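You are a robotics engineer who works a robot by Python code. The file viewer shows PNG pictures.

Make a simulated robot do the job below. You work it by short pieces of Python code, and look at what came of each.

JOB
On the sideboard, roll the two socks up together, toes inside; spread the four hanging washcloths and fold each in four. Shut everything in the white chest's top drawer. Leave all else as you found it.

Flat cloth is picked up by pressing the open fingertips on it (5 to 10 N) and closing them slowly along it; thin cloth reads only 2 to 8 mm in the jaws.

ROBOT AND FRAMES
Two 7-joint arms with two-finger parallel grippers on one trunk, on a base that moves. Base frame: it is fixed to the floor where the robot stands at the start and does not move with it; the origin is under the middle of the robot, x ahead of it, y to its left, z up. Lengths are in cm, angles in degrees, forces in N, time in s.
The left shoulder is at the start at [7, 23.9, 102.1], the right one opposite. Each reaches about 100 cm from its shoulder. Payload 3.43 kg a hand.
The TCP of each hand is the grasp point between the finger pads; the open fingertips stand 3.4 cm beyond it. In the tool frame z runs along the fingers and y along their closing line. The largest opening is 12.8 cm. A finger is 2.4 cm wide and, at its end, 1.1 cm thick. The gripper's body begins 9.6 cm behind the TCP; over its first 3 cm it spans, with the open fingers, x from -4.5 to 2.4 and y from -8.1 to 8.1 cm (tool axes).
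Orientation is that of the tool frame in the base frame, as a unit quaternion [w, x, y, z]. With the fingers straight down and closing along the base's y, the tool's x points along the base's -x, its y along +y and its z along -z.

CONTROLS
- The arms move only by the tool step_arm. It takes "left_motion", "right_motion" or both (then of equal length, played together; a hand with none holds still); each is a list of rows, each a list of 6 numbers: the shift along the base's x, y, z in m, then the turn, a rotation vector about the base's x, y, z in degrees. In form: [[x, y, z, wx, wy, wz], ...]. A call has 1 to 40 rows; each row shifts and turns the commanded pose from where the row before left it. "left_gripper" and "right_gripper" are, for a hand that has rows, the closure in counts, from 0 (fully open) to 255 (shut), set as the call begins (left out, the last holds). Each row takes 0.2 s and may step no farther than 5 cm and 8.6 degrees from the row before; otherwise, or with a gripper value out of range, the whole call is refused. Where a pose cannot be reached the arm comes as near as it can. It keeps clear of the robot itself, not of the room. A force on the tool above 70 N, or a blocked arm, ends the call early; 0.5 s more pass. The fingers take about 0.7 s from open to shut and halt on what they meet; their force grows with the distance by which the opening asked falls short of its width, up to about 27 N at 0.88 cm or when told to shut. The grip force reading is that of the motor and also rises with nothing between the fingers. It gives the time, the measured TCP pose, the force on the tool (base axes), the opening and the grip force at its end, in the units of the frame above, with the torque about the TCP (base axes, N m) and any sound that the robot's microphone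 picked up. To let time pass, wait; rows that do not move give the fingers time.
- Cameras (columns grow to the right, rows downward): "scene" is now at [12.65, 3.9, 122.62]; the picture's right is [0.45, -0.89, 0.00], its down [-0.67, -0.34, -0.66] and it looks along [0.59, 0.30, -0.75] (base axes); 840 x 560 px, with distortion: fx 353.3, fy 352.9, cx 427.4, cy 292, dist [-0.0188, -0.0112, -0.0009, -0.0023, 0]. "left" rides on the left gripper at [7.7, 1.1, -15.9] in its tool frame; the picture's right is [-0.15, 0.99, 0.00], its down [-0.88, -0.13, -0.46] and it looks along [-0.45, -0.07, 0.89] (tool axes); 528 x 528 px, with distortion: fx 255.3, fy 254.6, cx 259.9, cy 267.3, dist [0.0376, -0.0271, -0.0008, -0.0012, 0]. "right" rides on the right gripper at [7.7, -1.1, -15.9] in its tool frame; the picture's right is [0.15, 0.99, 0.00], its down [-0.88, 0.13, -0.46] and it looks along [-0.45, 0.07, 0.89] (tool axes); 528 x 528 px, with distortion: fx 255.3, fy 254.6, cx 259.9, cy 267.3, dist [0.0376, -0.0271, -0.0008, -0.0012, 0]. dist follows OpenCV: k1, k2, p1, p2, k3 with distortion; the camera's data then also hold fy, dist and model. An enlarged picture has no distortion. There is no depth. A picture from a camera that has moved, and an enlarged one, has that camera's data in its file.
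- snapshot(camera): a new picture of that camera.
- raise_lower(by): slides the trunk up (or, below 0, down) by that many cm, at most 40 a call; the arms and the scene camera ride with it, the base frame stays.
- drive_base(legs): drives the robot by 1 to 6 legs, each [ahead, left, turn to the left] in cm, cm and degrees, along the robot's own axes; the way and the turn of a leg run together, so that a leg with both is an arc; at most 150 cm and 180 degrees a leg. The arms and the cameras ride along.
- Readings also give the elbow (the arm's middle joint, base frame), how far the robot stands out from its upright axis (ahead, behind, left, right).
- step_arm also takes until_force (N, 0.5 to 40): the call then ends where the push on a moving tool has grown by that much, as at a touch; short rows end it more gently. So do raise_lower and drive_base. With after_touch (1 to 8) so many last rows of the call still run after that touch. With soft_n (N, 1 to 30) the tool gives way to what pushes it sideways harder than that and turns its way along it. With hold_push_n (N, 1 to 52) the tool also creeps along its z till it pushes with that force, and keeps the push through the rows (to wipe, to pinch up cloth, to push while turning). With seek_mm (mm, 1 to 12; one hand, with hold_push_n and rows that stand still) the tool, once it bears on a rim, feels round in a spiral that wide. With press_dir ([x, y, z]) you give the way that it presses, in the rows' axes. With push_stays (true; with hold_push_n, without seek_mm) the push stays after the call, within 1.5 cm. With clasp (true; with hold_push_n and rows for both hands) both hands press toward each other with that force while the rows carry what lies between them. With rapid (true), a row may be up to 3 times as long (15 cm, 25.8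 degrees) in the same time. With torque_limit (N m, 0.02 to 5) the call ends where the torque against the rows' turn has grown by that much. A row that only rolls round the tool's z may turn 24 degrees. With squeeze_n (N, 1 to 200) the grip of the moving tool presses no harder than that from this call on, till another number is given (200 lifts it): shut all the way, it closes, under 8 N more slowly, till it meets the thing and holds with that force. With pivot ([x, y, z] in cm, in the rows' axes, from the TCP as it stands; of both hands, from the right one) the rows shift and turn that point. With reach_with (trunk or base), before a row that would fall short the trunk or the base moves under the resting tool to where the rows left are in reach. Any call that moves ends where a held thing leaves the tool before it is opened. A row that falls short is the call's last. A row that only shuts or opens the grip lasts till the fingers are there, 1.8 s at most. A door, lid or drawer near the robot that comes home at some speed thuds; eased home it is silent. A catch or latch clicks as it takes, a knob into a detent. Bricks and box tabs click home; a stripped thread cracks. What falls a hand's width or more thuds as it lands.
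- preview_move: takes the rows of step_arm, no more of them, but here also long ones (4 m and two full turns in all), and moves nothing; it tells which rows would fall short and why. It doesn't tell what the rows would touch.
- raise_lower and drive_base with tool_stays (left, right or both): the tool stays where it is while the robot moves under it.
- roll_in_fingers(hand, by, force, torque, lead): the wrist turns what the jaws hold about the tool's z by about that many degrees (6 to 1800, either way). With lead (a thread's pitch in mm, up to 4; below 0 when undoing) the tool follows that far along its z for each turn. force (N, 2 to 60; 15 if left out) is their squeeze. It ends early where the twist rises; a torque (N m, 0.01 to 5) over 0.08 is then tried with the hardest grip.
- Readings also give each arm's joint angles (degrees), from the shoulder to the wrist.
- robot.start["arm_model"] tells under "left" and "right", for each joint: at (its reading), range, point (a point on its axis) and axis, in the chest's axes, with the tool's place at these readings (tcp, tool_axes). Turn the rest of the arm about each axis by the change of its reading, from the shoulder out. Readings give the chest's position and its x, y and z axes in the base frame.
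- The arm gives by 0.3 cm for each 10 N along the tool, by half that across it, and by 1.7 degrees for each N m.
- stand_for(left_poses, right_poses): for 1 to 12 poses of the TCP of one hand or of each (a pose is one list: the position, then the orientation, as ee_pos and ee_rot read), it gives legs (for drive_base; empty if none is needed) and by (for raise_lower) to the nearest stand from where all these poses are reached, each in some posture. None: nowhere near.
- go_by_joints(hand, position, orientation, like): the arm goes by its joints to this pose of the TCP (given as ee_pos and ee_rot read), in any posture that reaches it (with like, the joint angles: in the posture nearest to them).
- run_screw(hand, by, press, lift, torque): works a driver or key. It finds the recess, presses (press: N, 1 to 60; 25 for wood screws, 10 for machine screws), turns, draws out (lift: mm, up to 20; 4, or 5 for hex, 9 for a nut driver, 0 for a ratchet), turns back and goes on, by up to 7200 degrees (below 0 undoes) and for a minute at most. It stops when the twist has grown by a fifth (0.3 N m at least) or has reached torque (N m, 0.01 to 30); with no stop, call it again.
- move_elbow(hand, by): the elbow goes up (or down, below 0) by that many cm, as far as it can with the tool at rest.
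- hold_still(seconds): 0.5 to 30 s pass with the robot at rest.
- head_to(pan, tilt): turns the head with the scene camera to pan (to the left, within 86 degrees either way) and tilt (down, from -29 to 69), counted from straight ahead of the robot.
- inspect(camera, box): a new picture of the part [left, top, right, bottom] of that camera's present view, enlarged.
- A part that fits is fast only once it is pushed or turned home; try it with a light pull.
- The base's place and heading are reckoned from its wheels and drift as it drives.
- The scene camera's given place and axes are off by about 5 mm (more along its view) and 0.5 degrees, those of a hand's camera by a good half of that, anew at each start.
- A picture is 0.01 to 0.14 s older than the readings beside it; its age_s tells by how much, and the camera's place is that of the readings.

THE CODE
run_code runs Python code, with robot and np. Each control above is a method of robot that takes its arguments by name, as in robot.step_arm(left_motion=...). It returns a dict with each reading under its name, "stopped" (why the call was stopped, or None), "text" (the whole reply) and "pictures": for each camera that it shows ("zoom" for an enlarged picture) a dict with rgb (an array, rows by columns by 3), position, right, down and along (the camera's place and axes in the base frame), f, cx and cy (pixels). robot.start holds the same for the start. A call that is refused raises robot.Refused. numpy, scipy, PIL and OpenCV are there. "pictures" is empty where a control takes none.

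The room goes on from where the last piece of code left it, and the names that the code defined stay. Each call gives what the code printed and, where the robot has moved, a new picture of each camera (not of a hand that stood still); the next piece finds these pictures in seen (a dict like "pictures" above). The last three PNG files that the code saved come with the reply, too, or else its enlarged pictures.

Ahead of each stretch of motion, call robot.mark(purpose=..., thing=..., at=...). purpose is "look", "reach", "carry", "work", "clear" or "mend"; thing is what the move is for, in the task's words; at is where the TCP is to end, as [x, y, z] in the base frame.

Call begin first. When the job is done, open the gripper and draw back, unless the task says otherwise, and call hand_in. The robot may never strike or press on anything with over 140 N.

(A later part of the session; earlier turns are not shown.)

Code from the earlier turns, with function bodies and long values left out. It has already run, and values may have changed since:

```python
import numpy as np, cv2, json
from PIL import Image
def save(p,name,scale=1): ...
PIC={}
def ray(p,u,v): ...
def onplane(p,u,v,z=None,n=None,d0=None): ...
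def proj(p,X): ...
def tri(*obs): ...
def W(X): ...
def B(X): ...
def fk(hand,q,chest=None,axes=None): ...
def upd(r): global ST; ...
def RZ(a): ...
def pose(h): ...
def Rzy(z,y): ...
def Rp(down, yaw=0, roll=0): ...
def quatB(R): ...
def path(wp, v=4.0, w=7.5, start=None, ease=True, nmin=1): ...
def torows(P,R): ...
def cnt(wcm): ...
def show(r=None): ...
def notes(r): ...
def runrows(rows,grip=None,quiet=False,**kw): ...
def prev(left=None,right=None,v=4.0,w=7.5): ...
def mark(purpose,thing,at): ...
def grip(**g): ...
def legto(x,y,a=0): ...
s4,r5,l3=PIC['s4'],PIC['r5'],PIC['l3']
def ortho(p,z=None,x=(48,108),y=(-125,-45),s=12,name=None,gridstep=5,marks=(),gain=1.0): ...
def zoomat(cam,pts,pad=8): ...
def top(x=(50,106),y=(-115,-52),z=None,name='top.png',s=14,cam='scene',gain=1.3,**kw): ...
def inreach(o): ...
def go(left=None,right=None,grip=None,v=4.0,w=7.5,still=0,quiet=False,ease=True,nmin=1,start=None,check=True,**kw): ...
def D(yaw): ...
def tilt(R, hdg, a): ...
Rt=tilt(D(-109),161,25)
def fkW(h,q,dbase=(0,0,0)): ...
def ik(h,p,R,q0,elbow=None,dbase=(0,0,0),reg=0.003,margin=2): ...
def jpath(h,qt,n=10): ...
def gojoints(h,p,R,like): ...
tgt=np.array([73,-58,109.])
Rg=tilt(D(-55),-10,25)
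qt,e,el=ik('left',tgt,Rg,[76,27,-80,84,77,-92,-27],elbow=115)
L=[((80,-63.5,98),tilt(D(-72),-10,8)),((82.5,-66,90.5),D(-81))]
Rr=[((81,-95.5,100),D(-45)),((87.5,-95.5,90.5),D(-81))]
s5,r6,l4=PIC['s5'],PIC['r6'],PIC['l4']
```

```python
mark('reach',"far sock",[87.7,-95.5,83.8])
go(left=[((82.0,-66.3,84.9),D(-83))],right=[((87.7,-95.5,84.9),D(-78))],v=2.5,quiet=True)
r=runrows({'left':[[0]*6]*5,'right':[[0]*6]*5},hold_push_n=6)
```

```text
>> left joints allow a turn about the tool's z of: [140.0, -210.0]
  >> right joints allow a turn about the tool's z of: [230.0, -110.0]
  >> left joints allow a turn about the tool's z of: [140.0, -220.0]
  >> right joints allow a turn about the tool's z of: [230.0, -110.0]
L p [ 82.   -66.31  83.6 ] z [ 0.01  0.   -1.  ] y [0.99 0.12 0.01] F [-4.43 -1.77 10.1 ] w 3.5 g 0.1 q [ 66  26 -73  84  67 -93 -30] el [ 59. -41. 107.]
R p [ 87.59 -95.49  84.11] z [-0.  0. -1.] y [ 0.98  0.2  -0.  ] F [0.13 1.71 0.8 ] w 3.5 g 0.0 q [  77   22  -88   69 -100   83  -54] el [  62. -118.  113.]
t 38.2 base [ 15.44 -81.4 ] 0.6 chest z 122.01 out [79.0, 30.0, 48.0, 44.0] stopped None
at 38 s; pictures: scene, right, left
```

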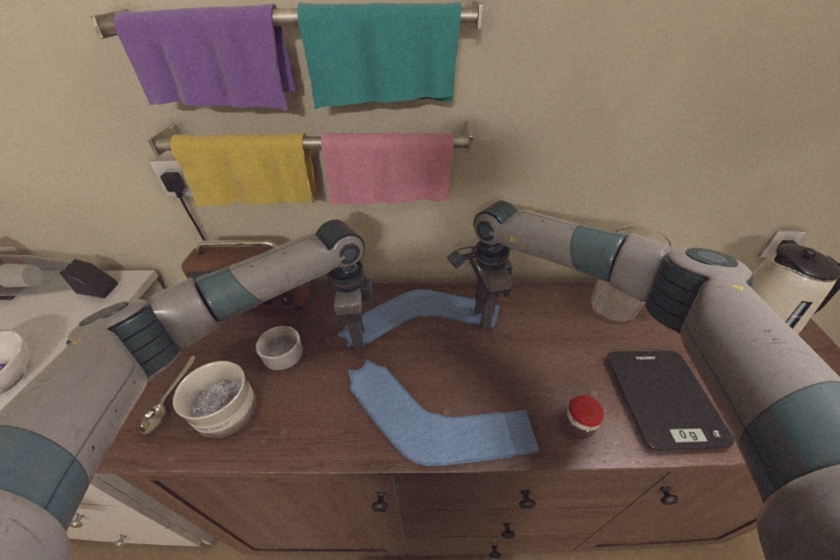

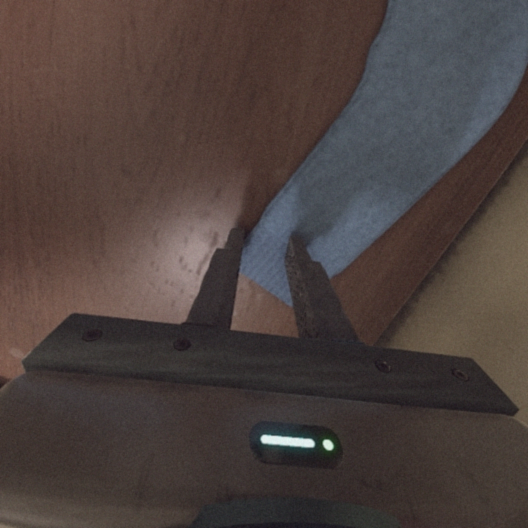

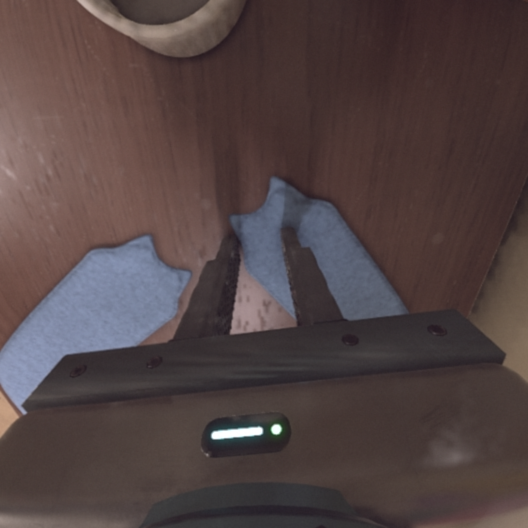

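```python
def notes(r):
    for l in r['text'].split('\n'):
        if 'joints allow a turn' in l: continue
        if not any(l.startswith(k) for k in('t:','left_','right_','trunk travel','robot x','stands out','chest ','head pan','at ')): print('  >>',l)
Z6=[0]*6
r=runrows({'left':[Z6]*4,'right':[Z6]*4},hold_push_n=6)
mark('work',"far sock",[87.7,-95.5,83.6])
r=runrows({'left':[Z6]*7,'right':[Z6]*7},{'left':0,'right':0},hold_push_n=6,squeeze_n=20)
a=robot.inspect(camera='left',box=[190,150,340,300]);b=robot.inspect(camera='right',box=[190,170,340,320])
```

```text
L p [ 82.05 -66.33  83.61] z [ 0.01  0.   -1.  ] y [0.99 0.12 0.01] F [-3.62 -2.85  4.7 ] w 3.5 g 0.2 q [ 66  26 -73  84  67 -93 -30] el [ 59. -41. 107.]
R p [ 87.61 -95.5   83.64] z [-0.  0. -1.] y [ 0.98  0.2  -0.  ] F [0.02 1.63 4.8 ] w 3.46 g 0.1 q [  76   22  -88   68 -101   82  -54] el [  62. -118.  112.]
t 39.1 base [ 15.45 -81.4 ] 0.5 chest z 121.99 out [79.0, 30.0, 48.0, 44.0] stopped None
L p [ 82.15 -66.35  83.64] z [ 0. -0. -1.] y [0.99 0.13 0.  ] F [-1.17 -2.83  5.5 ] w 0.38 g 16.7 q [ 66  26 -73  83  68 -93 -30] el [ 59. -41. 107.]
R p [ 87.69 -95.47  83.63] z [-0.  0. -1.] y [ 0.98  0.21 -0.  ] F [-0.55  1.33  6.5 ] w 0.35 g 16.9 q [  76   22  -88   68 -100   82  -55] el [  62. -118.  112.]
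t 41.9 base [ 15.44 -81.4 ] 0.6 chest z 121.98 out [79.0, 30.0, 48.0, 44.0] stopped None
at 42 s; pictures: scene, right, left, 054_zoom.png, 055_zoom.png
```

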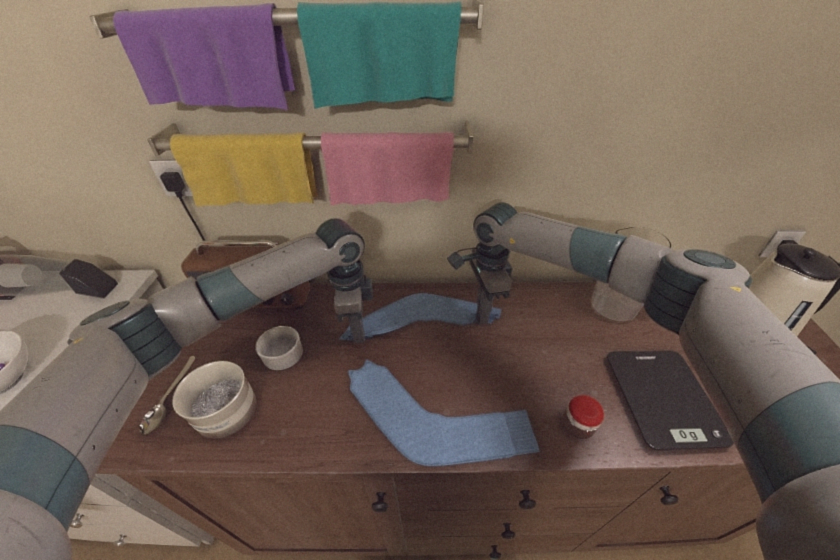

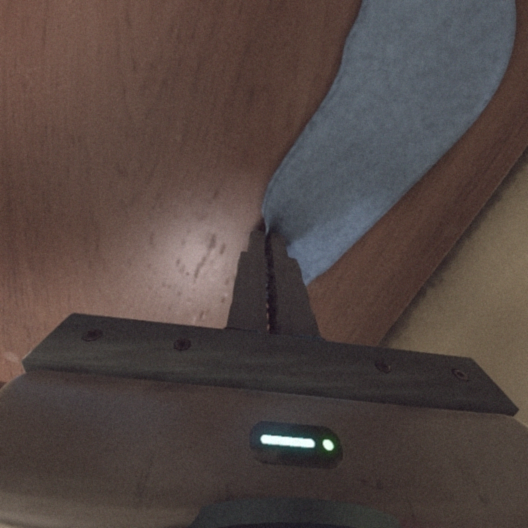

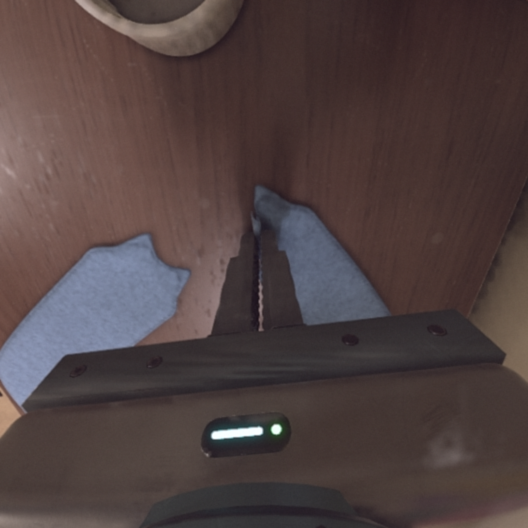

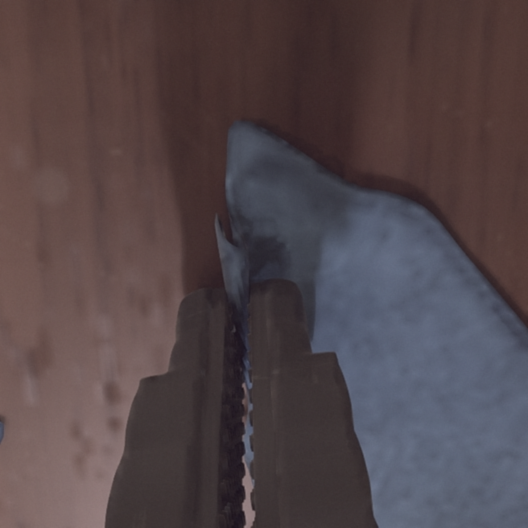

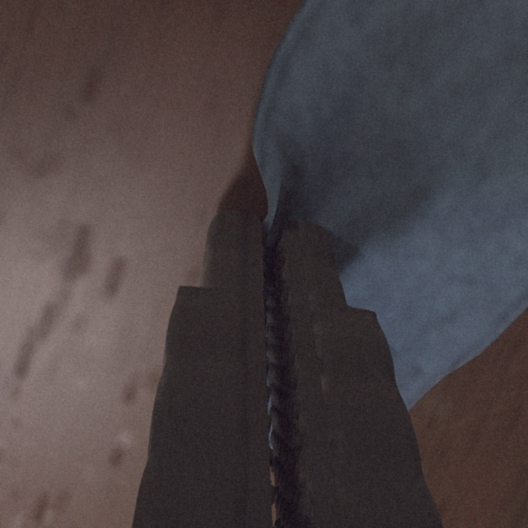

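```python
ZT=80.2
def tip(p,R): return (np.array(p,float)-3.4*R.as_matrix()[:,2],R)
Tb,Cb,Ta,Ca=map(np.array,[(79.75,-63.45),(85.95,-97.95),(76.05,-68.35),(64.25,-101.05)])
def mirror(p):
    u=(Cb-Tb)/np.linalg.norm(Cb-Tb);n=np.array([-u[1],u[0]]);a=(p-Tb)@u;b=(p-Tb)@n
    u2=(Ca-Ta)/np.linalg.norm(Ca-Ta);n2=np.array([-u2[1],u2[0]]);return Ta+a*u2-b*n2,n2
eL,n2=mirror(np.array([83.7,-66.1]));eR,_=mirror(np.array([89.4,-95.1]));print(eL,eR,n2,np.degrees(np.arctan2(n2[1],n2[0])))
hd=np.degrees(np.arctan2(n2[1],n2[0]))
RL=tilt(D(hd-90+3),hd+180,25);RR=tilt(D(hd-90-3),hd+180,25)
def lay(e,back,h): return [*(e-back*n2),ZT+h]
L=[((82,-66.3,89),None),((77,-66,98.5),D(-88)),tip(lay(eL,12.5,15.5),RL)]
Rr=[((87.3,-95.5,89),None),((80,-95.7,98.5),D(-86)),tip(lay(eR,12.5,15.5),RR)]
mark('carry',"far sock",Rr[-1][0])
go(left=L,right=Rr,v=[2.2,3,3],w=5,still=2)
```

```text
[ 71.71 -70.3 ] [ 61.23 -97.93] [ 0.94 -0.34] -19.842296337183168
L p [ 61.18 -66.54  98.36] z [-0.4   0.15 -0.9 ] y [ 0.87 -0.26 -0.43] F [-3.01 -4.4  -5.  ] w 0.35 g 16.2 q [  89   31  -92  110  110 -101  -27] el [ 60. -38. 121.]
R p [ 50.74 -94.26  98.53] z [-0.4   0.14 -0.91] y [ 0.83 -0.36 -0.42] F [0.37 2.37 0.8 ] w 0.35 g 16.1 q [ 79  41 -80 132 -71  89  24] el [  56. -131.  116.]
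t 46.2 base [ 15.45 -81.4 ] 0.6 chest z 121.93 out [61.0, 30.0, 50.0, 57.0] stopped None
at 46 s; pictures: scene, right, left
```

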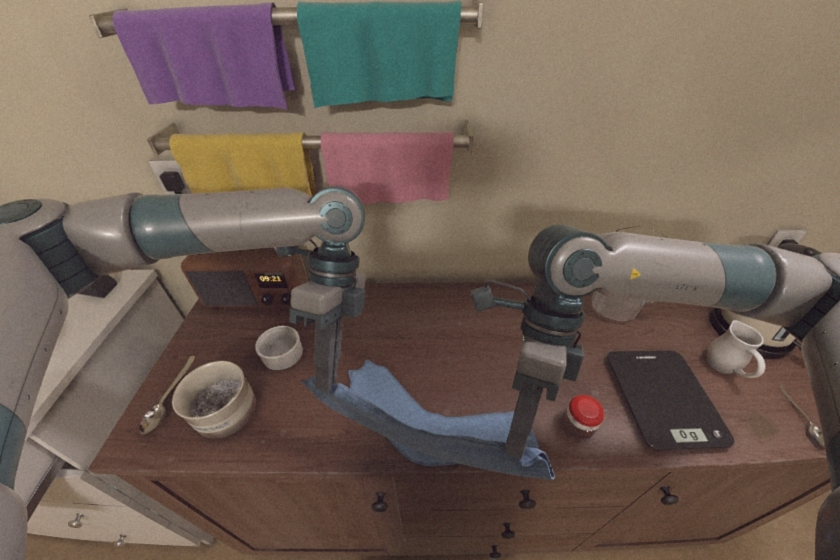

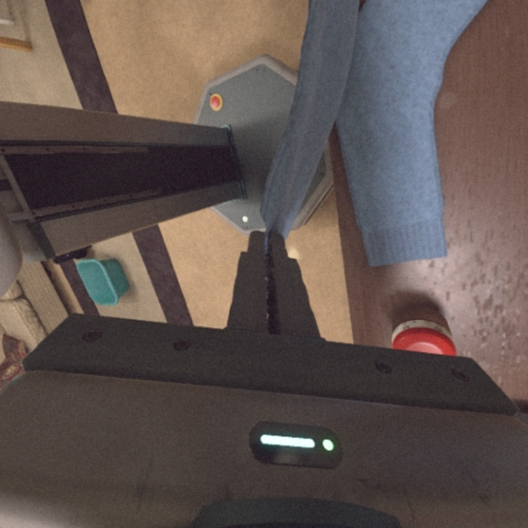

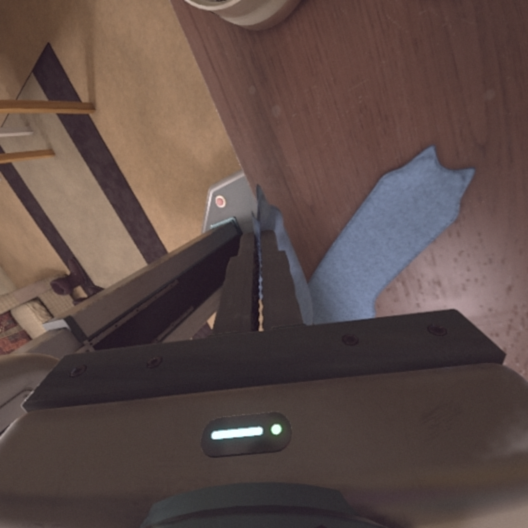

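```python
PIC['s6'],PIC['r7'],PIC['l5']=seen['scene'],seen['right'],seen['left']
z=robot.inspect(camera='scene',box=[290,330,580,510])['pictures']['zoom']
z2=robot.inspect(camera='right',box=[230,0,490,260])['pictures']['zoom']
```

```text
at 47 s; pictures: 060_zoom.png, 061_zoom.png
```

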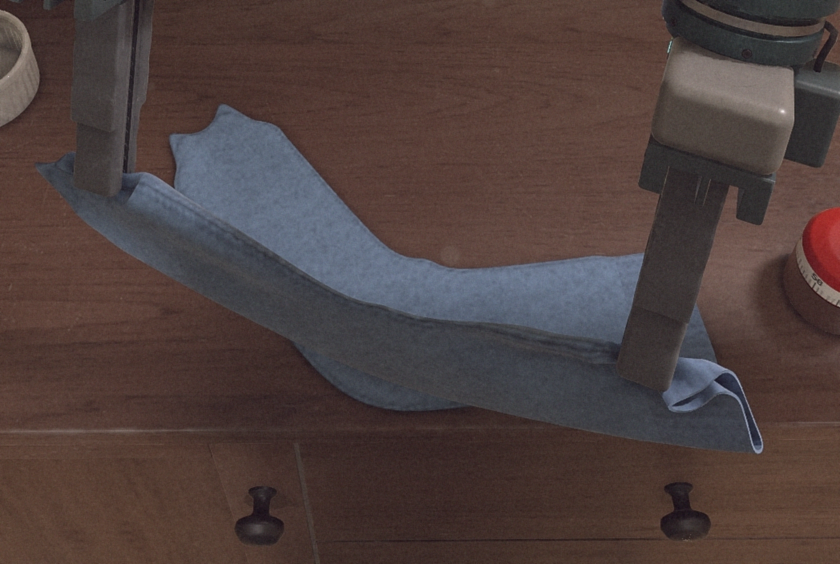

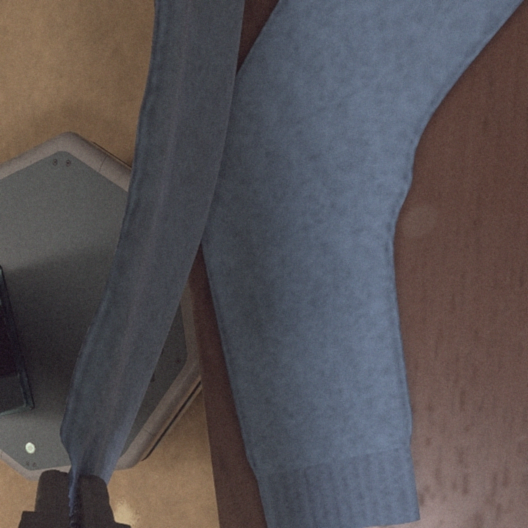

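```python
nn=B([*n2,0]);dd=float((eL-12.5*n2)@n2)
for uv in [(345,372),(400,310),(760,452),(40,168)]: print(W(onplane(z,*uv,n=nn,d0=dd)))
def LAY(e,R): return [tip(lay(e,12.3,12.3),R),tip(lay(e,8.2,9.3),R),tip(lay(e,3.6,5.0),R),tip(lay(e,0.6,1.6),R)]
mark('carry',"far sock",LAY(eR,RR)[-1][0])
go(left=LAY(eL,RL),right=LAY(eR,RR),v=1.8,still=1)
PIC['t3']=top(x=(50,85),y=(-108,-58),s=18)
```

```text
[ 55.55 -78.27  82.55]
[ 54.37 -81.53  92.79]
[ 48.08 -98.96  91.24]
[ 61.69 -61.25  94.59]
L p [ 72.54 -70.6   84.85] z [-0.4   0.14 -0.91] y [ 0.87 -0.26 -0.42] F [-3.35 -4.03 -4.5 ] w 0.35 g 17.1 q [ 79  19 -97  79  98 -97 -46] el [ 63. -46. 114.]
R p [ 62.09 -98.24  84.86] z [-0.4   0.14 -0.91] y [ 0.84 -0.35 -0.42] F [0.07 2.94 1.  ] w 0.35 g 16.3 q [ 69  41 -86 107 -83  88  -2] el [  55. -131.  110.]
t 50.1 base [ 15.44 -81.4 ] 0.6 chest z 122.05 out [73.0, 30.0, 42.0, 57.0] stopped None
at 50 s; pictures: scene, right, left, top.png
```

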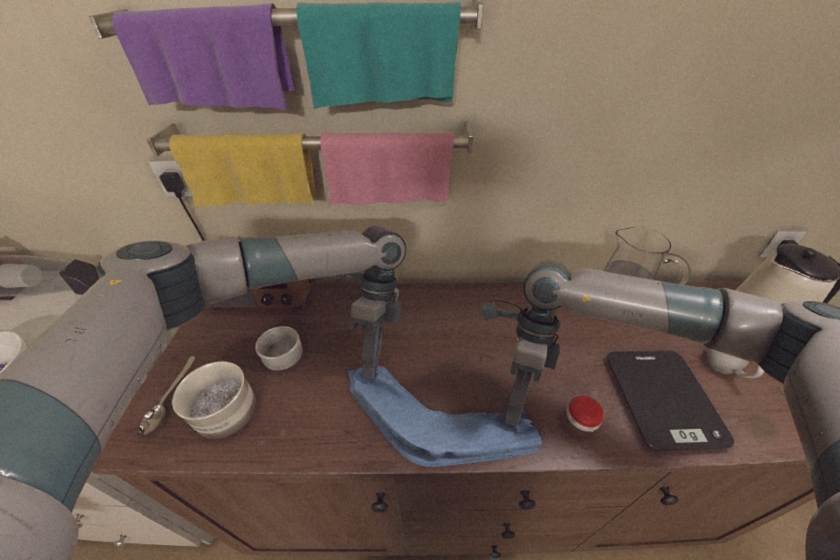

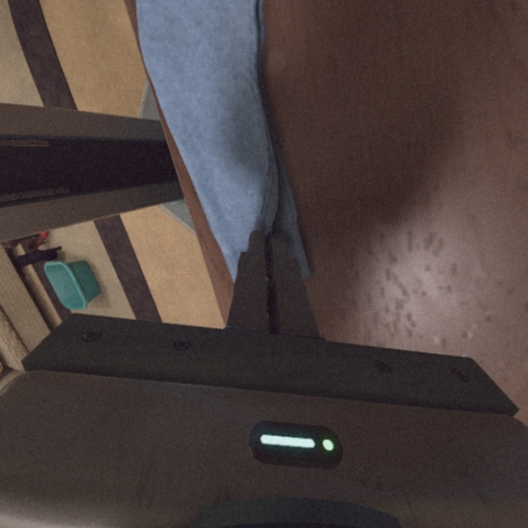

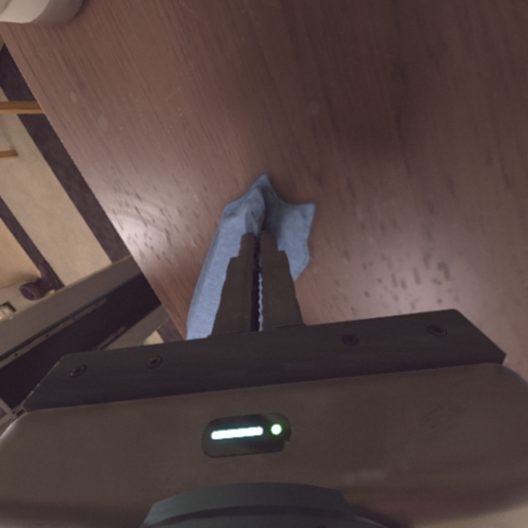

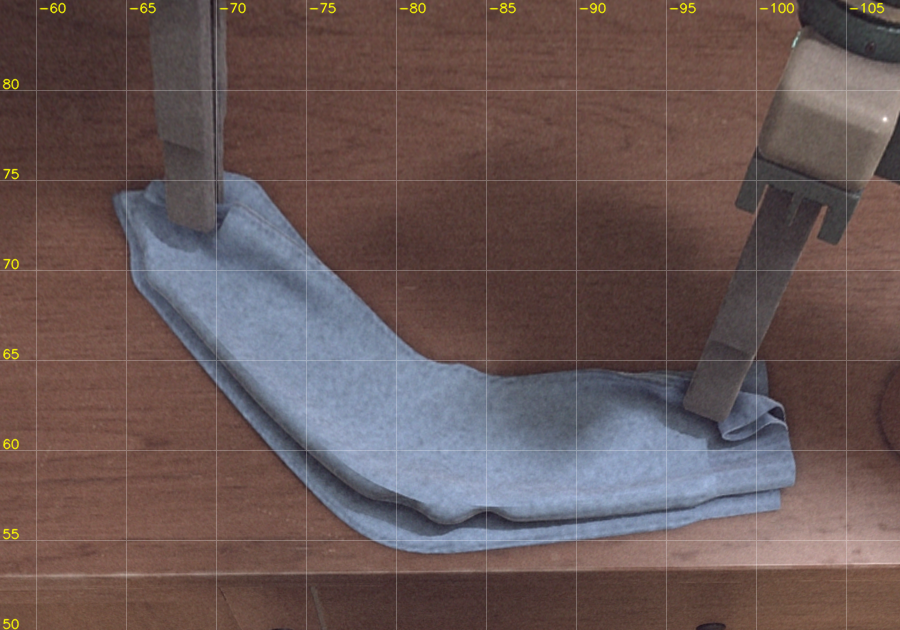

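```python
mark('clear',"far sock",[68,-99,96])
pl,_=pose('left');pr,_=pose('right');n3=np.array([*n2,0])
go(left=[(pl+n3*1.2+[0,0,.6],None),(pl+n3*4+[0,0,4],None),(pl+n3*7+[0,3,10],tilt(D(-125),hd+180,10))],right=[(pr+n3*1.2+[0,0,.6],None),(pr+n3*4+[0,0,4],None),(pr+n3*7+[0,0,12],tilt(D(-112),hd+180,10))],grip={'left':3.5,'right':3.5},v=[0.6,2.5,3.5])
PIC['t4']=top(x=(50,85),y=(-108,-58),s=18)
```

```text
L p [ 79.11 -69.96  94.87] z [-0.16  0.06 -0.98] y [ 0.8  -0.58 -0.17] F [-2.56 -4.69 -5.5 ] w 3.57 g 0.0 q [ 88  23 -92  83  94 -94 -65] el [ 63. -44. 120.]
R p [  68.6  -100.62   96.88] z [-0.16  0.06 -0.99] y [ 0.91 -0.38 -0.17] F [-0.16  2.27  0.7 ] w 3.53 g 0.0 q [ 82  43 -82 110 -85  95   1] el [  56. -132.  118.]
t 53.0 base [ 15.45 -81.41] 0.6 chest z 122.15 out [74.0, 30.0, 45.0, 58.0] stopped None
at 53 s; pictures: scene, right, left, top.png
```

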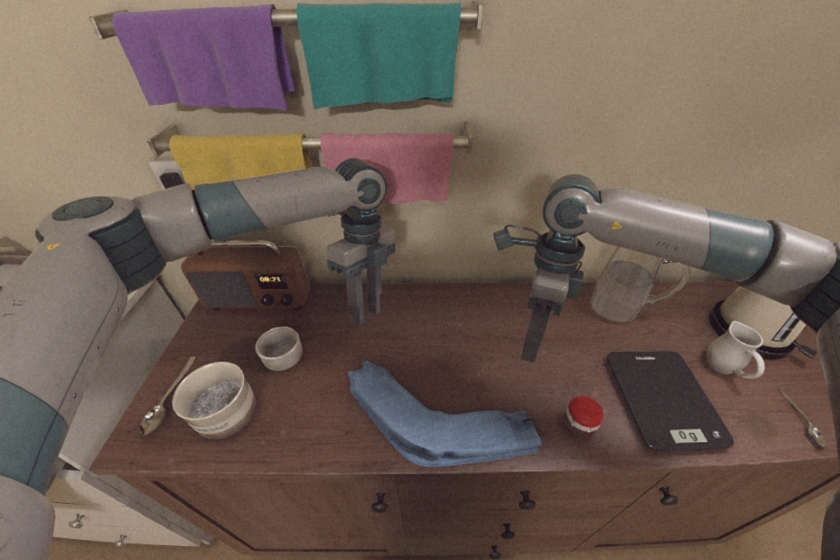

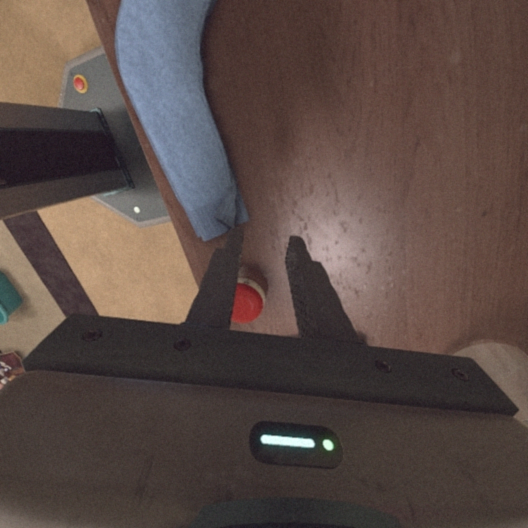

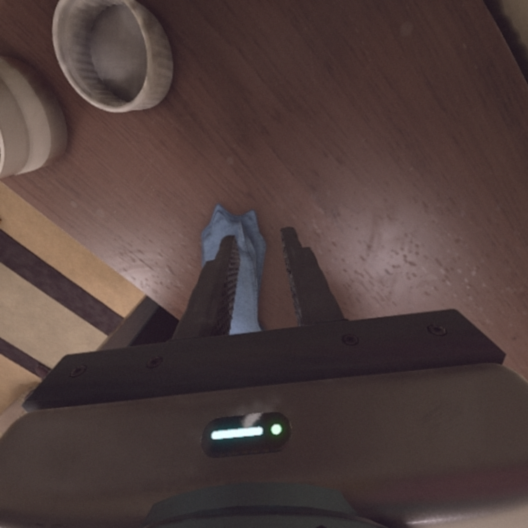

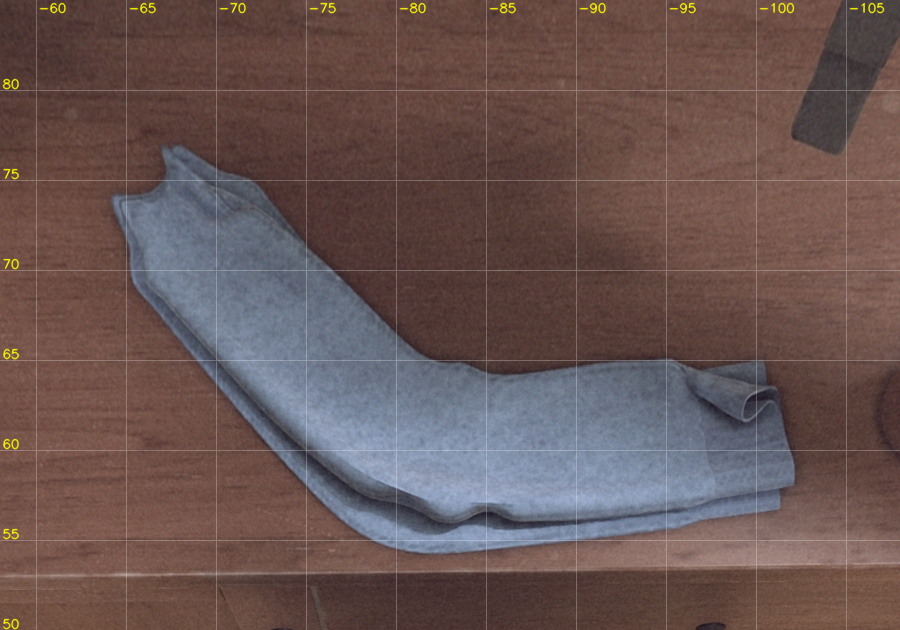

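```python
PIC['l6']=seen['left']
_=ortho(PIC['l6'],z=80.7,x=(62,82),y=(-78,-58),s=30,name='a.png',gridstep=2,gain=1.2)
def uvec(hd): return np.array([np.cos(np.radians(hd)),np.sin(np.radians(hd)),0])
def rollR(hd,a): return tilt(D(hd+90),hd+180,a)   # closing along the rolling heading hd, leaned so the body goes ahead
c=np.array([72.3,-68.6,ZT]);hd=-139;u=uvec(hd)
L=[((72,-59,99),Rp(65,-90)),((57,-51,97),Rp(32,-52)),(None,None)]
Rr=[((69,-95,97),D(-95)),((71,-78,94),D(-62)),tip(c+[0,0,4],rollR(hd,0))]
prev(left=L,right=Rr)
prev(left=L+[(None,None)]*3,right=Rr+[tip(c,rollR(hd,0)),tip(c+2*u+[0,0,3],rollR(hd,60)),tip(c+8*u+[0,0,7],rollR(hd,60))])
```

```text
17 rows: every row is in reach
28 rows: right hand would fall short: row 25, 26 (row 25: joint 5 at its end (1 is at the shoulder); short by 1.1 cm and 7.0 degrees; another posture of the arm reaches the last pose; with reach_with the robot looks for a place from which the rows are in reach)
at 53 s; pictures: scene, a.png
```

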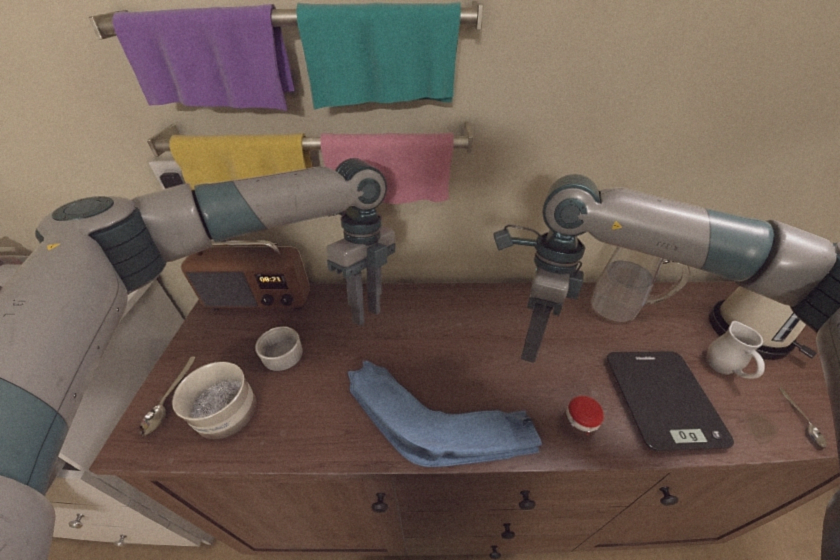

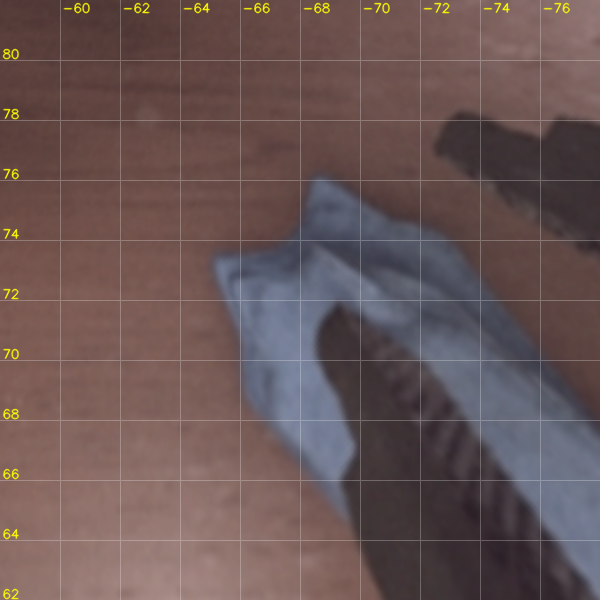

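```python
for nm,(p,R) in dict(down=tip(c,rollR(-139,0)),lean=tip(c+2*u+[0,0,3],rollR(-139,60)),down2=tip([66,-76,ZT],rollR(-90,0)),lean2=tip([66,-78,ZT+3],rollR(-90,60))).items():
    for ez in (92,102,112):
        print(nm,ez,ik('right',p,R,[60,20,-70,90,-100,80,-60],elbow=ez),ik('right',p,R,[60,20,-70,90,80,-80,100],elbow=ez))
```

```text
down 92 (array([  49.6,   -9. ,  -54.1,   78.4, -142.9,  113. ,  -68.5]), 0.01, array([ 56., -96.,  96.])) (array([  49.7,   -9. ,  -54.1,   78.4,   37.1, -113. ,  111.5]), 0.01, array([ 56., -96.,  96.]))
down 102 (array([  61.1,   -3.1,  -72. ,   78.4, -123. ,  101.2,  -57.1]), 0.0, array([  60., -100.,  102.])) (array([  60.9,   -3.2,  -71.7,   78.4,   56.8, -101.4,  122.8]), 0.0, array([  60., -100.,  102.]))
down 112 (array([  76.3,   -1.3,  -94.4,   78.4, -102.7,   83.5,  -49.7]), 0.0, array([  64., -101.,  112.])) (array([ 76.3,  -1.3, -94.4,  78.4,  77.2, -83.6, 130.3]), 0.0, array([  64., -101.,  112.]))
lean 92 (array([  -4.4,  -21. ,  -12.8,  119. , -162. ,   68.7, -130.2]), 2.78, array([ 23., -89.,  82.])) (array([ 40.8,  22.1, -78.9, 120. ,  -0.5, -62.6, 144. ]), 0.0, array([  50., -119.,   91.]))
lean 102 (array([  -4.4,  -21. ,  -12.8,  119. , -162. ,   68.7, -130.2]), 2.78, array([ 23., -89.,  82.])) (array([  60.1,   22. , -101.5,  120. ,   -3.9,  -63.5,  168.8]), 0.01, array([  58., -118.,  101.]))
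lean 112 (array([  -4.4,  -21. ,  -12.8,  119. , -162. ,   68.7, -130.2]), 2.78, array([ 23., -89.,  82.])) (array([  61.1,   21.8, -102.6,  120.1,   -3.9,  -63.5,  170. ]), 0.04, array([  58., -118.,  102.]))
down2 92 (array([  50.6,    5.5,  -64.2,  100.1, -128.5,  113. , -102.3]), 0.01, array([  57., -107.,   96.])) (array([  50.6,    5.5,  -64.2,  100.1,   51.5, -113. ,   77.7]), 0.01, array([  57., -106.,   96.]))
down2 102 (array([  61.6,    9.2,  -78.2,  100.1, -116.9,  100.9,  -94.2]), 0.0, array([  61., -109.,  102.])) (array([  61.5,    9.2,  -78.1,  100.1,   63. , -101. ,   85.7]), 0.0, array([  61., -109.,  102.]))
down2 112 (array([  76.7,    9.8,  -97. ,  100.1, -104.7,   83.5,  -87.7]), 0.0, array([  64., -109.,  112.])) (array([ 76.6,   9.8, -96.9, 100.1,  75.3, -83.6,  92.3]), 0.0, array([  64., -109.,  112.]))
lean2 92 (array([  33. ,   33.9,  -51.5,  108.8,  -94.5,   53.8, -134.8]), 0.0, array([  45., -127.,   92.])) (array([ 33. ,  33.9, -51.4, 108.8,  85.5, -53.9,  45.2]), 0.0, array([  45., -127.,   92.]))
lean2 102 (array([  52.3,   40.9,  -79.7,  108.8,  -83.3,   33. , -135.4]), 0.01, array([  50., -131.,  101.])) (array([ 52.3,  40.9, -79.7, 108.8,  96.8, -33. ,  44.6]), 0.0, array([  50., -131.,  101.]))
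lean2 112 (array([  70.4,   40.4, -105. ,  108.8,  -64. ,   16.5, -146.8]), 0.01, array([  55., -131.,  110.])) (array([  70.8,   40.3, -105.5,  108.8,  116.7,  -16.2,   32.7]), 0.01, array([  55., -131.,  110.]))
at 53 s; pictures: none, as the robot has not moved
```

```python
for db in [(0,0,0),(0,12,0),(0,20,0),(-5,20,0),(-8,12,0)]:
  for hd_,a in [(-139,60),(-139,50),(-125,55)]:
    p,R=tip(c+2*uvec(hd_)+[0,0,3],rollR(hd_,a))
    print(db,hd_,a,[ik('right',p,R,[50,20,-70,100,-130,60,-60],elbow=ez,dbase=np.array(db)) for ez in (92,104)])
```

```text
(0, 0, 0) -139 60 [(array([  -4.4,  -21. ,  -12.8,  119. , -162. ,   68.7, -130.2]), 2.78, array([ 23., -89.,  82.])), (array([  -4.4,  -21. ,  -12.8,  119. , -162. ,   68.7, -130.2]), 2.78, array([ 23., -89.,  82.]))]
(0, 0, 0) -139 50 [(array([  54.1,   20.4,  -84.7,  119. , -162. ,   69.7,  -32.8]), 1.32, array([  56., -117.,   98.])), (array([  59.5,   20.4,  -91. ,  119. , -162. ,   68.2,  -26.3]), 1.31, array([  58., -117.,  101.]))]
(0, 0, 0) -125 55 [(array([  40.2,   24.4,  -69.2,  117.1, -156. ,   54.9,  -61.8]), 0.0, array([  50., -120.,   92.])), (array([  56.1,   27.2,  -88.9,  117.1, -162. ,   48.4,  -40.5]), 0.05, array([  56., -122.,  100.]))]
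(0, 12, 0) -139 60 [(array([  10.9,   23.5,  -37.9,  127.4, -162. ,   59.4,  -79. ]), 0.09, array([  33., -109.,   83.])), (array([  11.8,   24.5,  -38.9,  127.4, -162. ,   58.9,  -77.7]), 0.19, array([  33., -109.,   84.]))]
(0, 12, 0) -139 50 [(array([  34.4,   33.5,  -62.4,  127.9, -160.4,   66.9,  -53.3]), 0.0, array([  45., -115.,   92.])), (array([  45. ,   36.8,  -75.6,  127.8, -162. ,   63.2,  -41.8]), 0.14, array([  49., -117.,   97.]))]
(0, 12, 0) -125 55 [(array([  30.5,   37.6,  -55.2,  122.8, -143.3,   50.6,  -77.1]), 0.0, array([  42., -117.,   92.])), (array([  55.5,   44. ,  -88.3,  122.8, -157.6,   38.1,  -46.3]), 0.0, array([  50., -121.,  103.]))]
(0, 20, 0) -139 60 [(array([  19.1,   44.4,  -49.2,  129. , -161.5,   46.3,  -61.2]), 0.0, array([  35., -114.,   92.])), (array([  20.4,   45.2,  -50.9,  129. , -162. ,   45.8,  -59.5]), 0.09, array([  36., -114.,   93.]))]
(0, 20, 0) -139 50 [(array([  24.8,   41.4,  -48.8,  130.1, -152.1,   61.9,  -64.5]), 0.0, array([  39., -112.,   92.])), (array([  51.3,   49.8,  -83.5,  130.1, -161.6,   51.9,  -37.2]), 0.0, array([  47., -116.,  103.]))]
(0, 20, 0) -125 55 [(array([  20.8,   43.6,  -40.8,  123.3, -130.2,   49.3,  -92.3]), 0.0, array([  37., -113.,   93.])), (array([  47.2,   54.2,  -77.5,  123.3, -143.9,   31.9,  -64.3]), 0.0, array([  44., -118.,  104.]))]
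(-5, 20, 0) -139 60 [(array([  23.7,   41.9,  -48.4,  121.8, -154.7,   44.5,  -66.4]), 0.0, array([  33., -112.,   92.])), (array([  34.1,   47. ,  -63.1,  121.8, -162. ,   40.4,  -51.4]), 0.06, array([  37., -115.,   97.]))]
(-5, 20, 0) -139 50 [(array([  28.4,   38.7,  -47. ,  122.4, -146.9,   60.2,  -69.8]), 0.0, array([  36., -110.,   92.])), (array([  52.8,   47.6,  -80.5,  122.4, -154.6,   47.9,  -43.4]), 0.0, array([  43., -115.,  104.]))]
(-5, 20, 0) -125 55 [(array([  25.7,   40.6,  -40.7,  115.3, -124.9,   49.6,  -98. ]), 0.0, array([  35., -112.,   93.])), (array([  50.3,   51.1,  -76.7,  115.2, -133.4,   29.9,  -73.5]), 0.0, array([  41., -117.,  104.]))]
(-8, 12, 0) -139 60 [(array([  33.9,   33.3,  -59.4,  115.7, -162. ,   47.9,  -57.3]), 0.0, array([  37., -115.,   92.])), (array([  35. ,   33.8,  -60.7,  115.7, -162. ,   47.5,  -56.1]), 0.13, array([  37., -115.,   93.]))]
(-8, 12, 0) -139 50 [(array([  36.8,   29.6,  -56. ,  115.5, -152.2,   62.2,  -63.6]), 0.0, array([  39., -112.,   92.])), (array([  59.2,   36.1,  -86.3,  115.5, -156.4,   51.3,  -37.1]), 0.0, array([  46., -116.,  103.]))]
(-8, 12, 0) -125 55 [(array([  34.7,   32.6,  -50.9,  109.7, -132.8,   49.4,  -89.1]), 0.0, array([  38., -114.,   92.])), (array([  57.5,   40.4,  -83.8,  109.7, -141.6,   32.3,  -61.5]), 0.0, array([  44., -119.,  104.]))]
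at 53 s; pictures: none, as the robot has not moved
```

```python
def rollR(hd,a): return tilt(D(hd+270),hd+180,a)
pt,Rg=tip(c+[0,0,9],rollR(-139,0))
qt,e,el=ik('right',pt,Rg,[70,0,-85,85,70,-90,-55],elbow=110);print(pt,qt,e,el)
jpath('right',qt,8)
L=[((72,-59,99),Rp(65,-90)),((57,-50,97),Rp(32,-52))]
prev(left=L)
```

```text
[ 72.3 -68.6  92.6] [  72.7   -2.   -75.3   82.3   70.2 -102.2  -50.8] 0.0 [  64. -101.  110.]
0.0 tcp [  68. -101.   97.] z [-0.16  0.06 -0.99] wrist [  72. -102.  120.] elbow [  56. -132.  118.]
0.1 tcp [ 66. -85. 101.] z [-0.3   0.55 -0.78] wrist [ 73. -98. 120.] elbow [  59. -129.  117.]
0.2 tcp [ 68. -73. 110.] z [-0.29  0.88 -0.37] wrist [ 74. -94. 119.] elbow [  61. -125.  116.]
0.4 tcp [ 74. -67. 119.] z [-0.05  1.    0.01] wrist [ 75. -90. 118.] elbow [  62. -121.  115.]
0.5 tcp [ 83. -64. 121.] z [0.33 0.94 0.14] wrist [ 75. -86. 118.] elbow [  63. -117.  114.]
0.6 tcp [ 90. -63. 116.] z [ 0.63  0.77 -0.06] wrist [ 75. -82. 117.] elbow [  64. -113.  113.]
0.8 tcp [ 91. -64. 106.] z [ 0.69  0.56 -0.47] wrist [ 75. -77. 117.] elbow [  64. -109.  112.]
0.9 tcp [ 84. -66.  96.] z [ 0.43  0.31 -0.85] wrist [ 74. -73. 116.] elbow [  64. -105.  111.]
1.0 tcp [ 72. -69.  93.] z [ 0.  0. -1.] wrist [ 72. -69. 116.] elbow [  64. -101.  110.]
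14 rows: every row is in reach
at 53 s; pictures: scene
```

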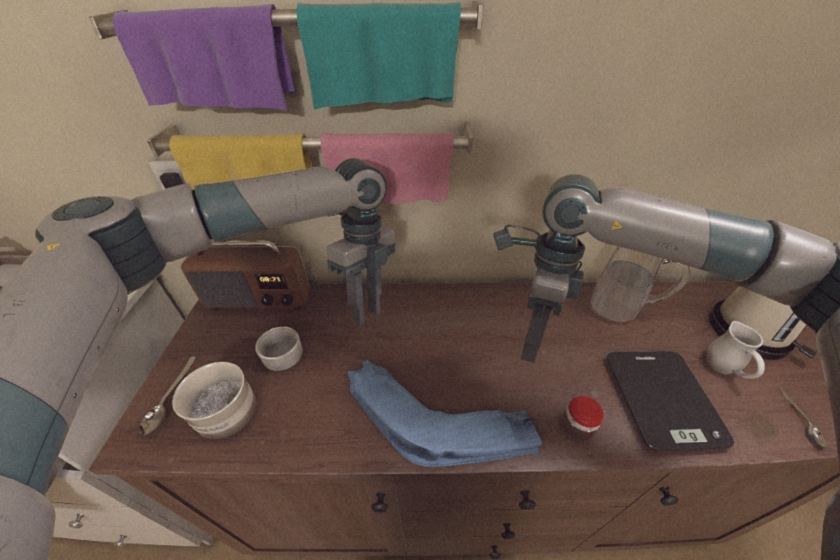

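```python
mark('clear',"socks",[57,-50,97])
go(left=L,grip={'left':8})
pt=np.array([68,-72,97.]);Rg=rollR(-139,25)
qt,e,el=ik('right',pt,Rg,[65,10,-85,105,50,-85,-45],elbow=108);print(pt,qt,e,el)
jpath('right',qt,8)
mark('reach',"toes of the socks",pt)
try:
    gojoints('right',pt,Rg,qt);show()
except robot.Refused as ex: print('refused',ex)
```

```text
L p [ 57.04 -49.96  97.  ] z [ 0.52 -0.67 -0.53] y [ 0.79  0.62 -0.  ] F [-1.23 -3.12 -2.6 ] w 7.98 g 0.1 q [ 58  97 -87 138  98 -12 -32] el [ 20. -15. 123.]
R p [  68.62 -100.46   96.88] z [-0.16  0.06 -0.99] y [ 0.91 -0.38 -0.17] F [-0.2   2.59  1.3 ] w 3.53 g 0.1 q [ 82  42 -82 110 -85  95   1] el [  56. -132.  118.]
t 57.1 base [ 15.44 -81.4 ] 0.6 chest z 122.09 out [63.0, 30.0, 74.0, 58.0] stopped None
[ 68. -72.  97.] [ 69.5  11.5 -73.6 116.   55.2 -95.2 -35.9] 0.0 [  63. -111.  108.]
0.0 tcp [  68. -101.   97.] z [-0.16  0.06 -0.99] wrist [  72. -102.  120.] elbow [  56. -132.  118.]
0.1 tcp [ 64. -86. 101.] z [-0.3   0.52 -0.8 ] wrist [ 71. -99. 120.] elbow [  58. -129.  117.]
0.2 tcp [ 62. -75. 109.] z [-0.35  0.84 -0.42] wrist [ 70. -95. 119.] elbow [  59. -127.  116.]
0.4 tcp [ 64. -69. 118.] z [-0.2   0.98 -0.03] wrist [ 69. -92. 119.] elbow [  60. -124.  114.]
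0.5 tcp [ 70. -66. 123.] z [0.1  0.98 0.17] wrist [ 68. -89. 118.] elbow [  61. -122.  113.]
0.6 tcp [ 76. -65. 121.] z [0.42 0.9  0.1 ] wrist [ 66. -86. 118.] elbow [  62. -119.  112.]
0.8 tcp [ 79. -65. 113.] z [ 0.6   0.77 -0.21] wrist [ 64. -83. 118.] elbow [  62. -116.  111.]
0.9 tcp [ 75. -67. 104.] z [ 0.55  0.57 -0.61] wrist [ 62. -81. 118.] elbow [  63. -114.  109.]
1.0 tcp [ 68. -72.  97.] z [ 0.32  0.28 -0.91] wrist [ 60. -79. 118.] elbow [  63. -111.  108.]
L p [ 57.03 -49.91  96.99] z [ 0.52 -0.67 -0.53] y [ 0.79  0.62 -0.  ] F [-1.05 -3.26 -2.8 ] w 7.98 g 0.0 q [ 58  97 -87 138  98 -12 -31] el [ 21. -15. 123.]
R p [ 68.02 -71.94  97.04] z [ 0.32  0.27 -0.91] y [-0.68 -0.6  -0.42] F [0.33 2.69 1.4 ] w 3.53 g 0.1 q [ 70  12 -74 117  55 -95 -35] el [  63. -111.  108.]
t 63.0 base [ 15.44 -81.4 ] 0.6 chest z 122.07 out [57.0, 30.0, 74.0, 37.0] stopped None
at 63 s; pictures: scene, right, left
```

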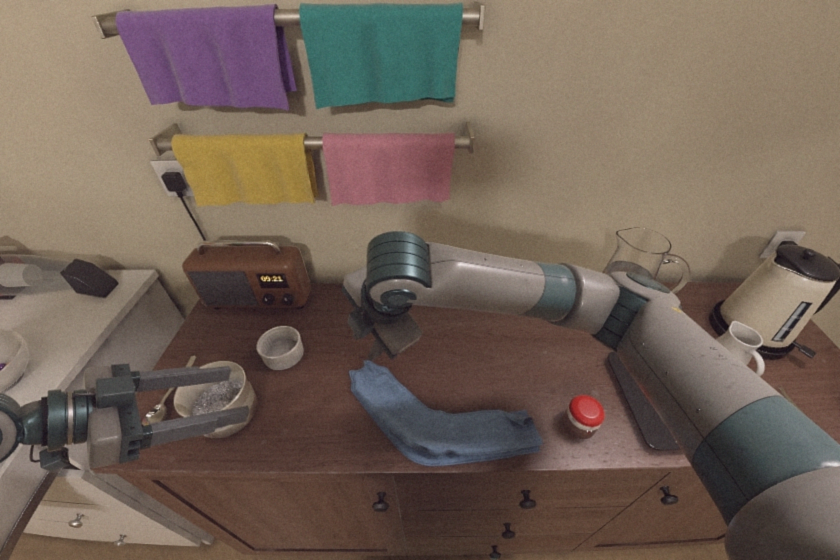

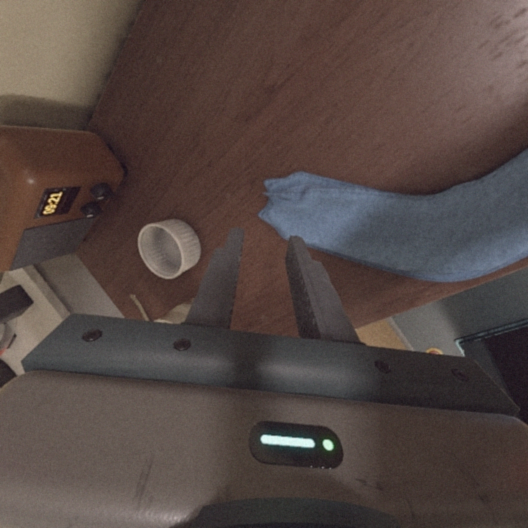

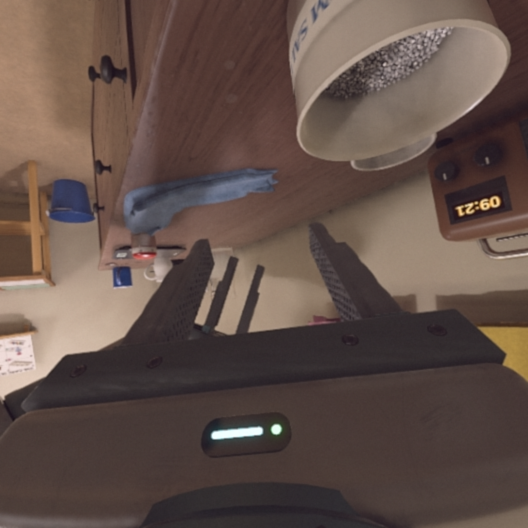

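```python
def side(pts,name='side.png',cam='left',pad=15,rot=180,gain=1.2):
    p=zoomat(cam,pts,pad);im=Image.fromarray(np.clip(p['rgb']*gain,0,255).astype(np.uint8)).rotate(rot).resize((800,800),Image.LANCZOS);im.save(name);return p
pz=side([[76,-66,80],[62,-78,80],[70,-70,86]])
PIC['r8']=seen['right']
_=ortho(PIC['r8'],z=80.8,x=(60,82),y=(-82,-60),s=30,name='a.png',gridstep=2,gain=1.2)
```

```text
at 63 s; pictures: side.png, a.png
```

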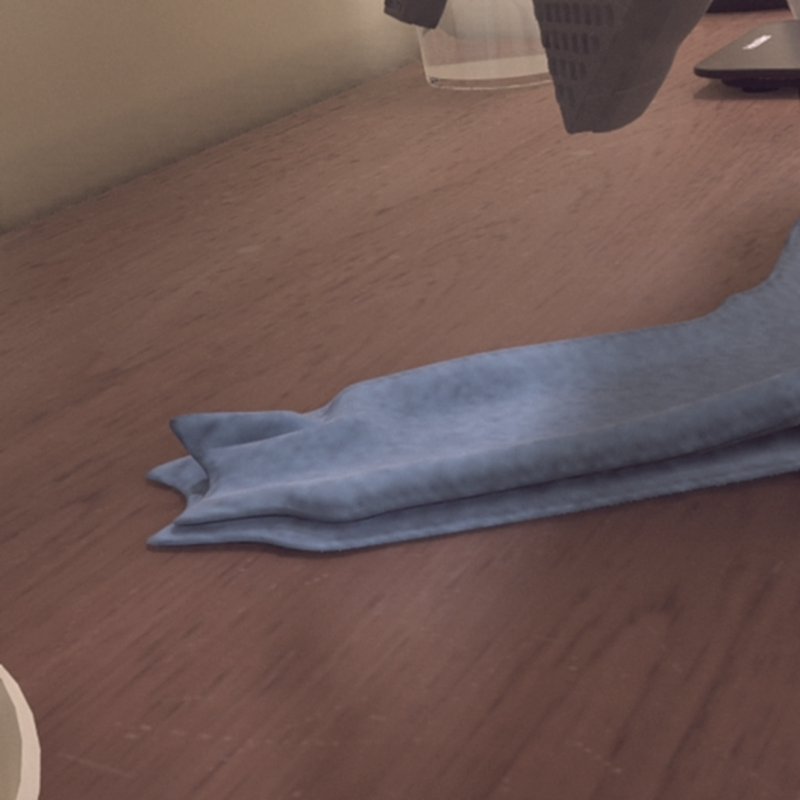

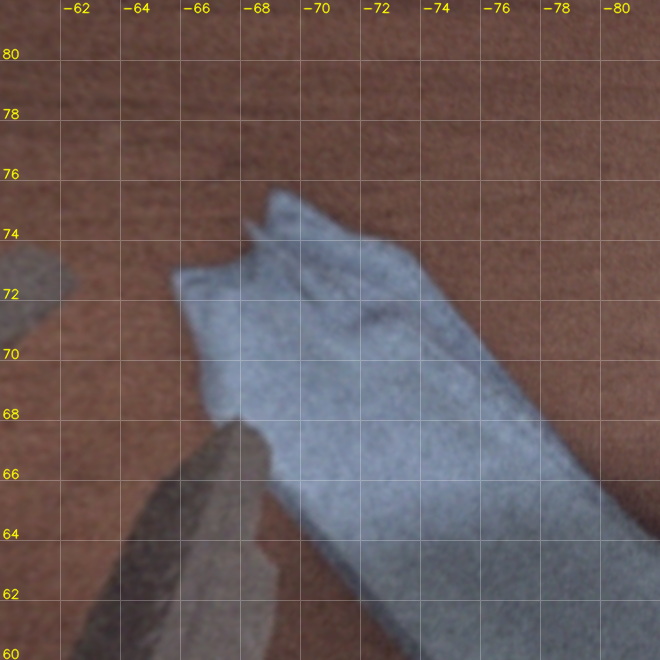

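```python
hd=-139;u=uvec(hd);c=np.array([72.4,-68.9,ZT])
mark('reach',"toes of the socks",c+[0,0,3.6])
go(right=[tip(c+[0,0,4],rollR(hd,-2)),tip(c+[0,0,1.1],rollR(hd,-5))],grip={'right':5.0},v=[3.5,2],quiet=True)
r=runrows({'right':[Z6]*7},hold_push_n=7)
pz=side([[76,-66,80],[66,-75,80],[70,-70,86]],name='a.png')
```

```text
L p [ 57.02 -49.87  96.99] z [ 0.52 -0.67 -0.53] y [ 0.79  0.62 -0.  ] F [-1.19 -3.43 -2.9 ] w 7.98 g 0.1 q [ 58  97 -87 138  98 -12 -31] el [ 20. -15. 123.]
R p [ 72.59 -68.84  83.87] z [-0.07 -0.06 -1.  ] y [-0.75 -0.65  0.09] F [0.37 2.37 1.9 ] w 5.04 g 0.1 q [ 68  -3 -80  74  69 -98 -56] el [ 62. -99. 107.]
t 66.7 base [ 15.44 -81.4 ] 0.6 chest z 122.07 out [67.0, 30.0, 75.0, 30.0] stopped None
at 67 s; pictures: scene, right, a.png
```

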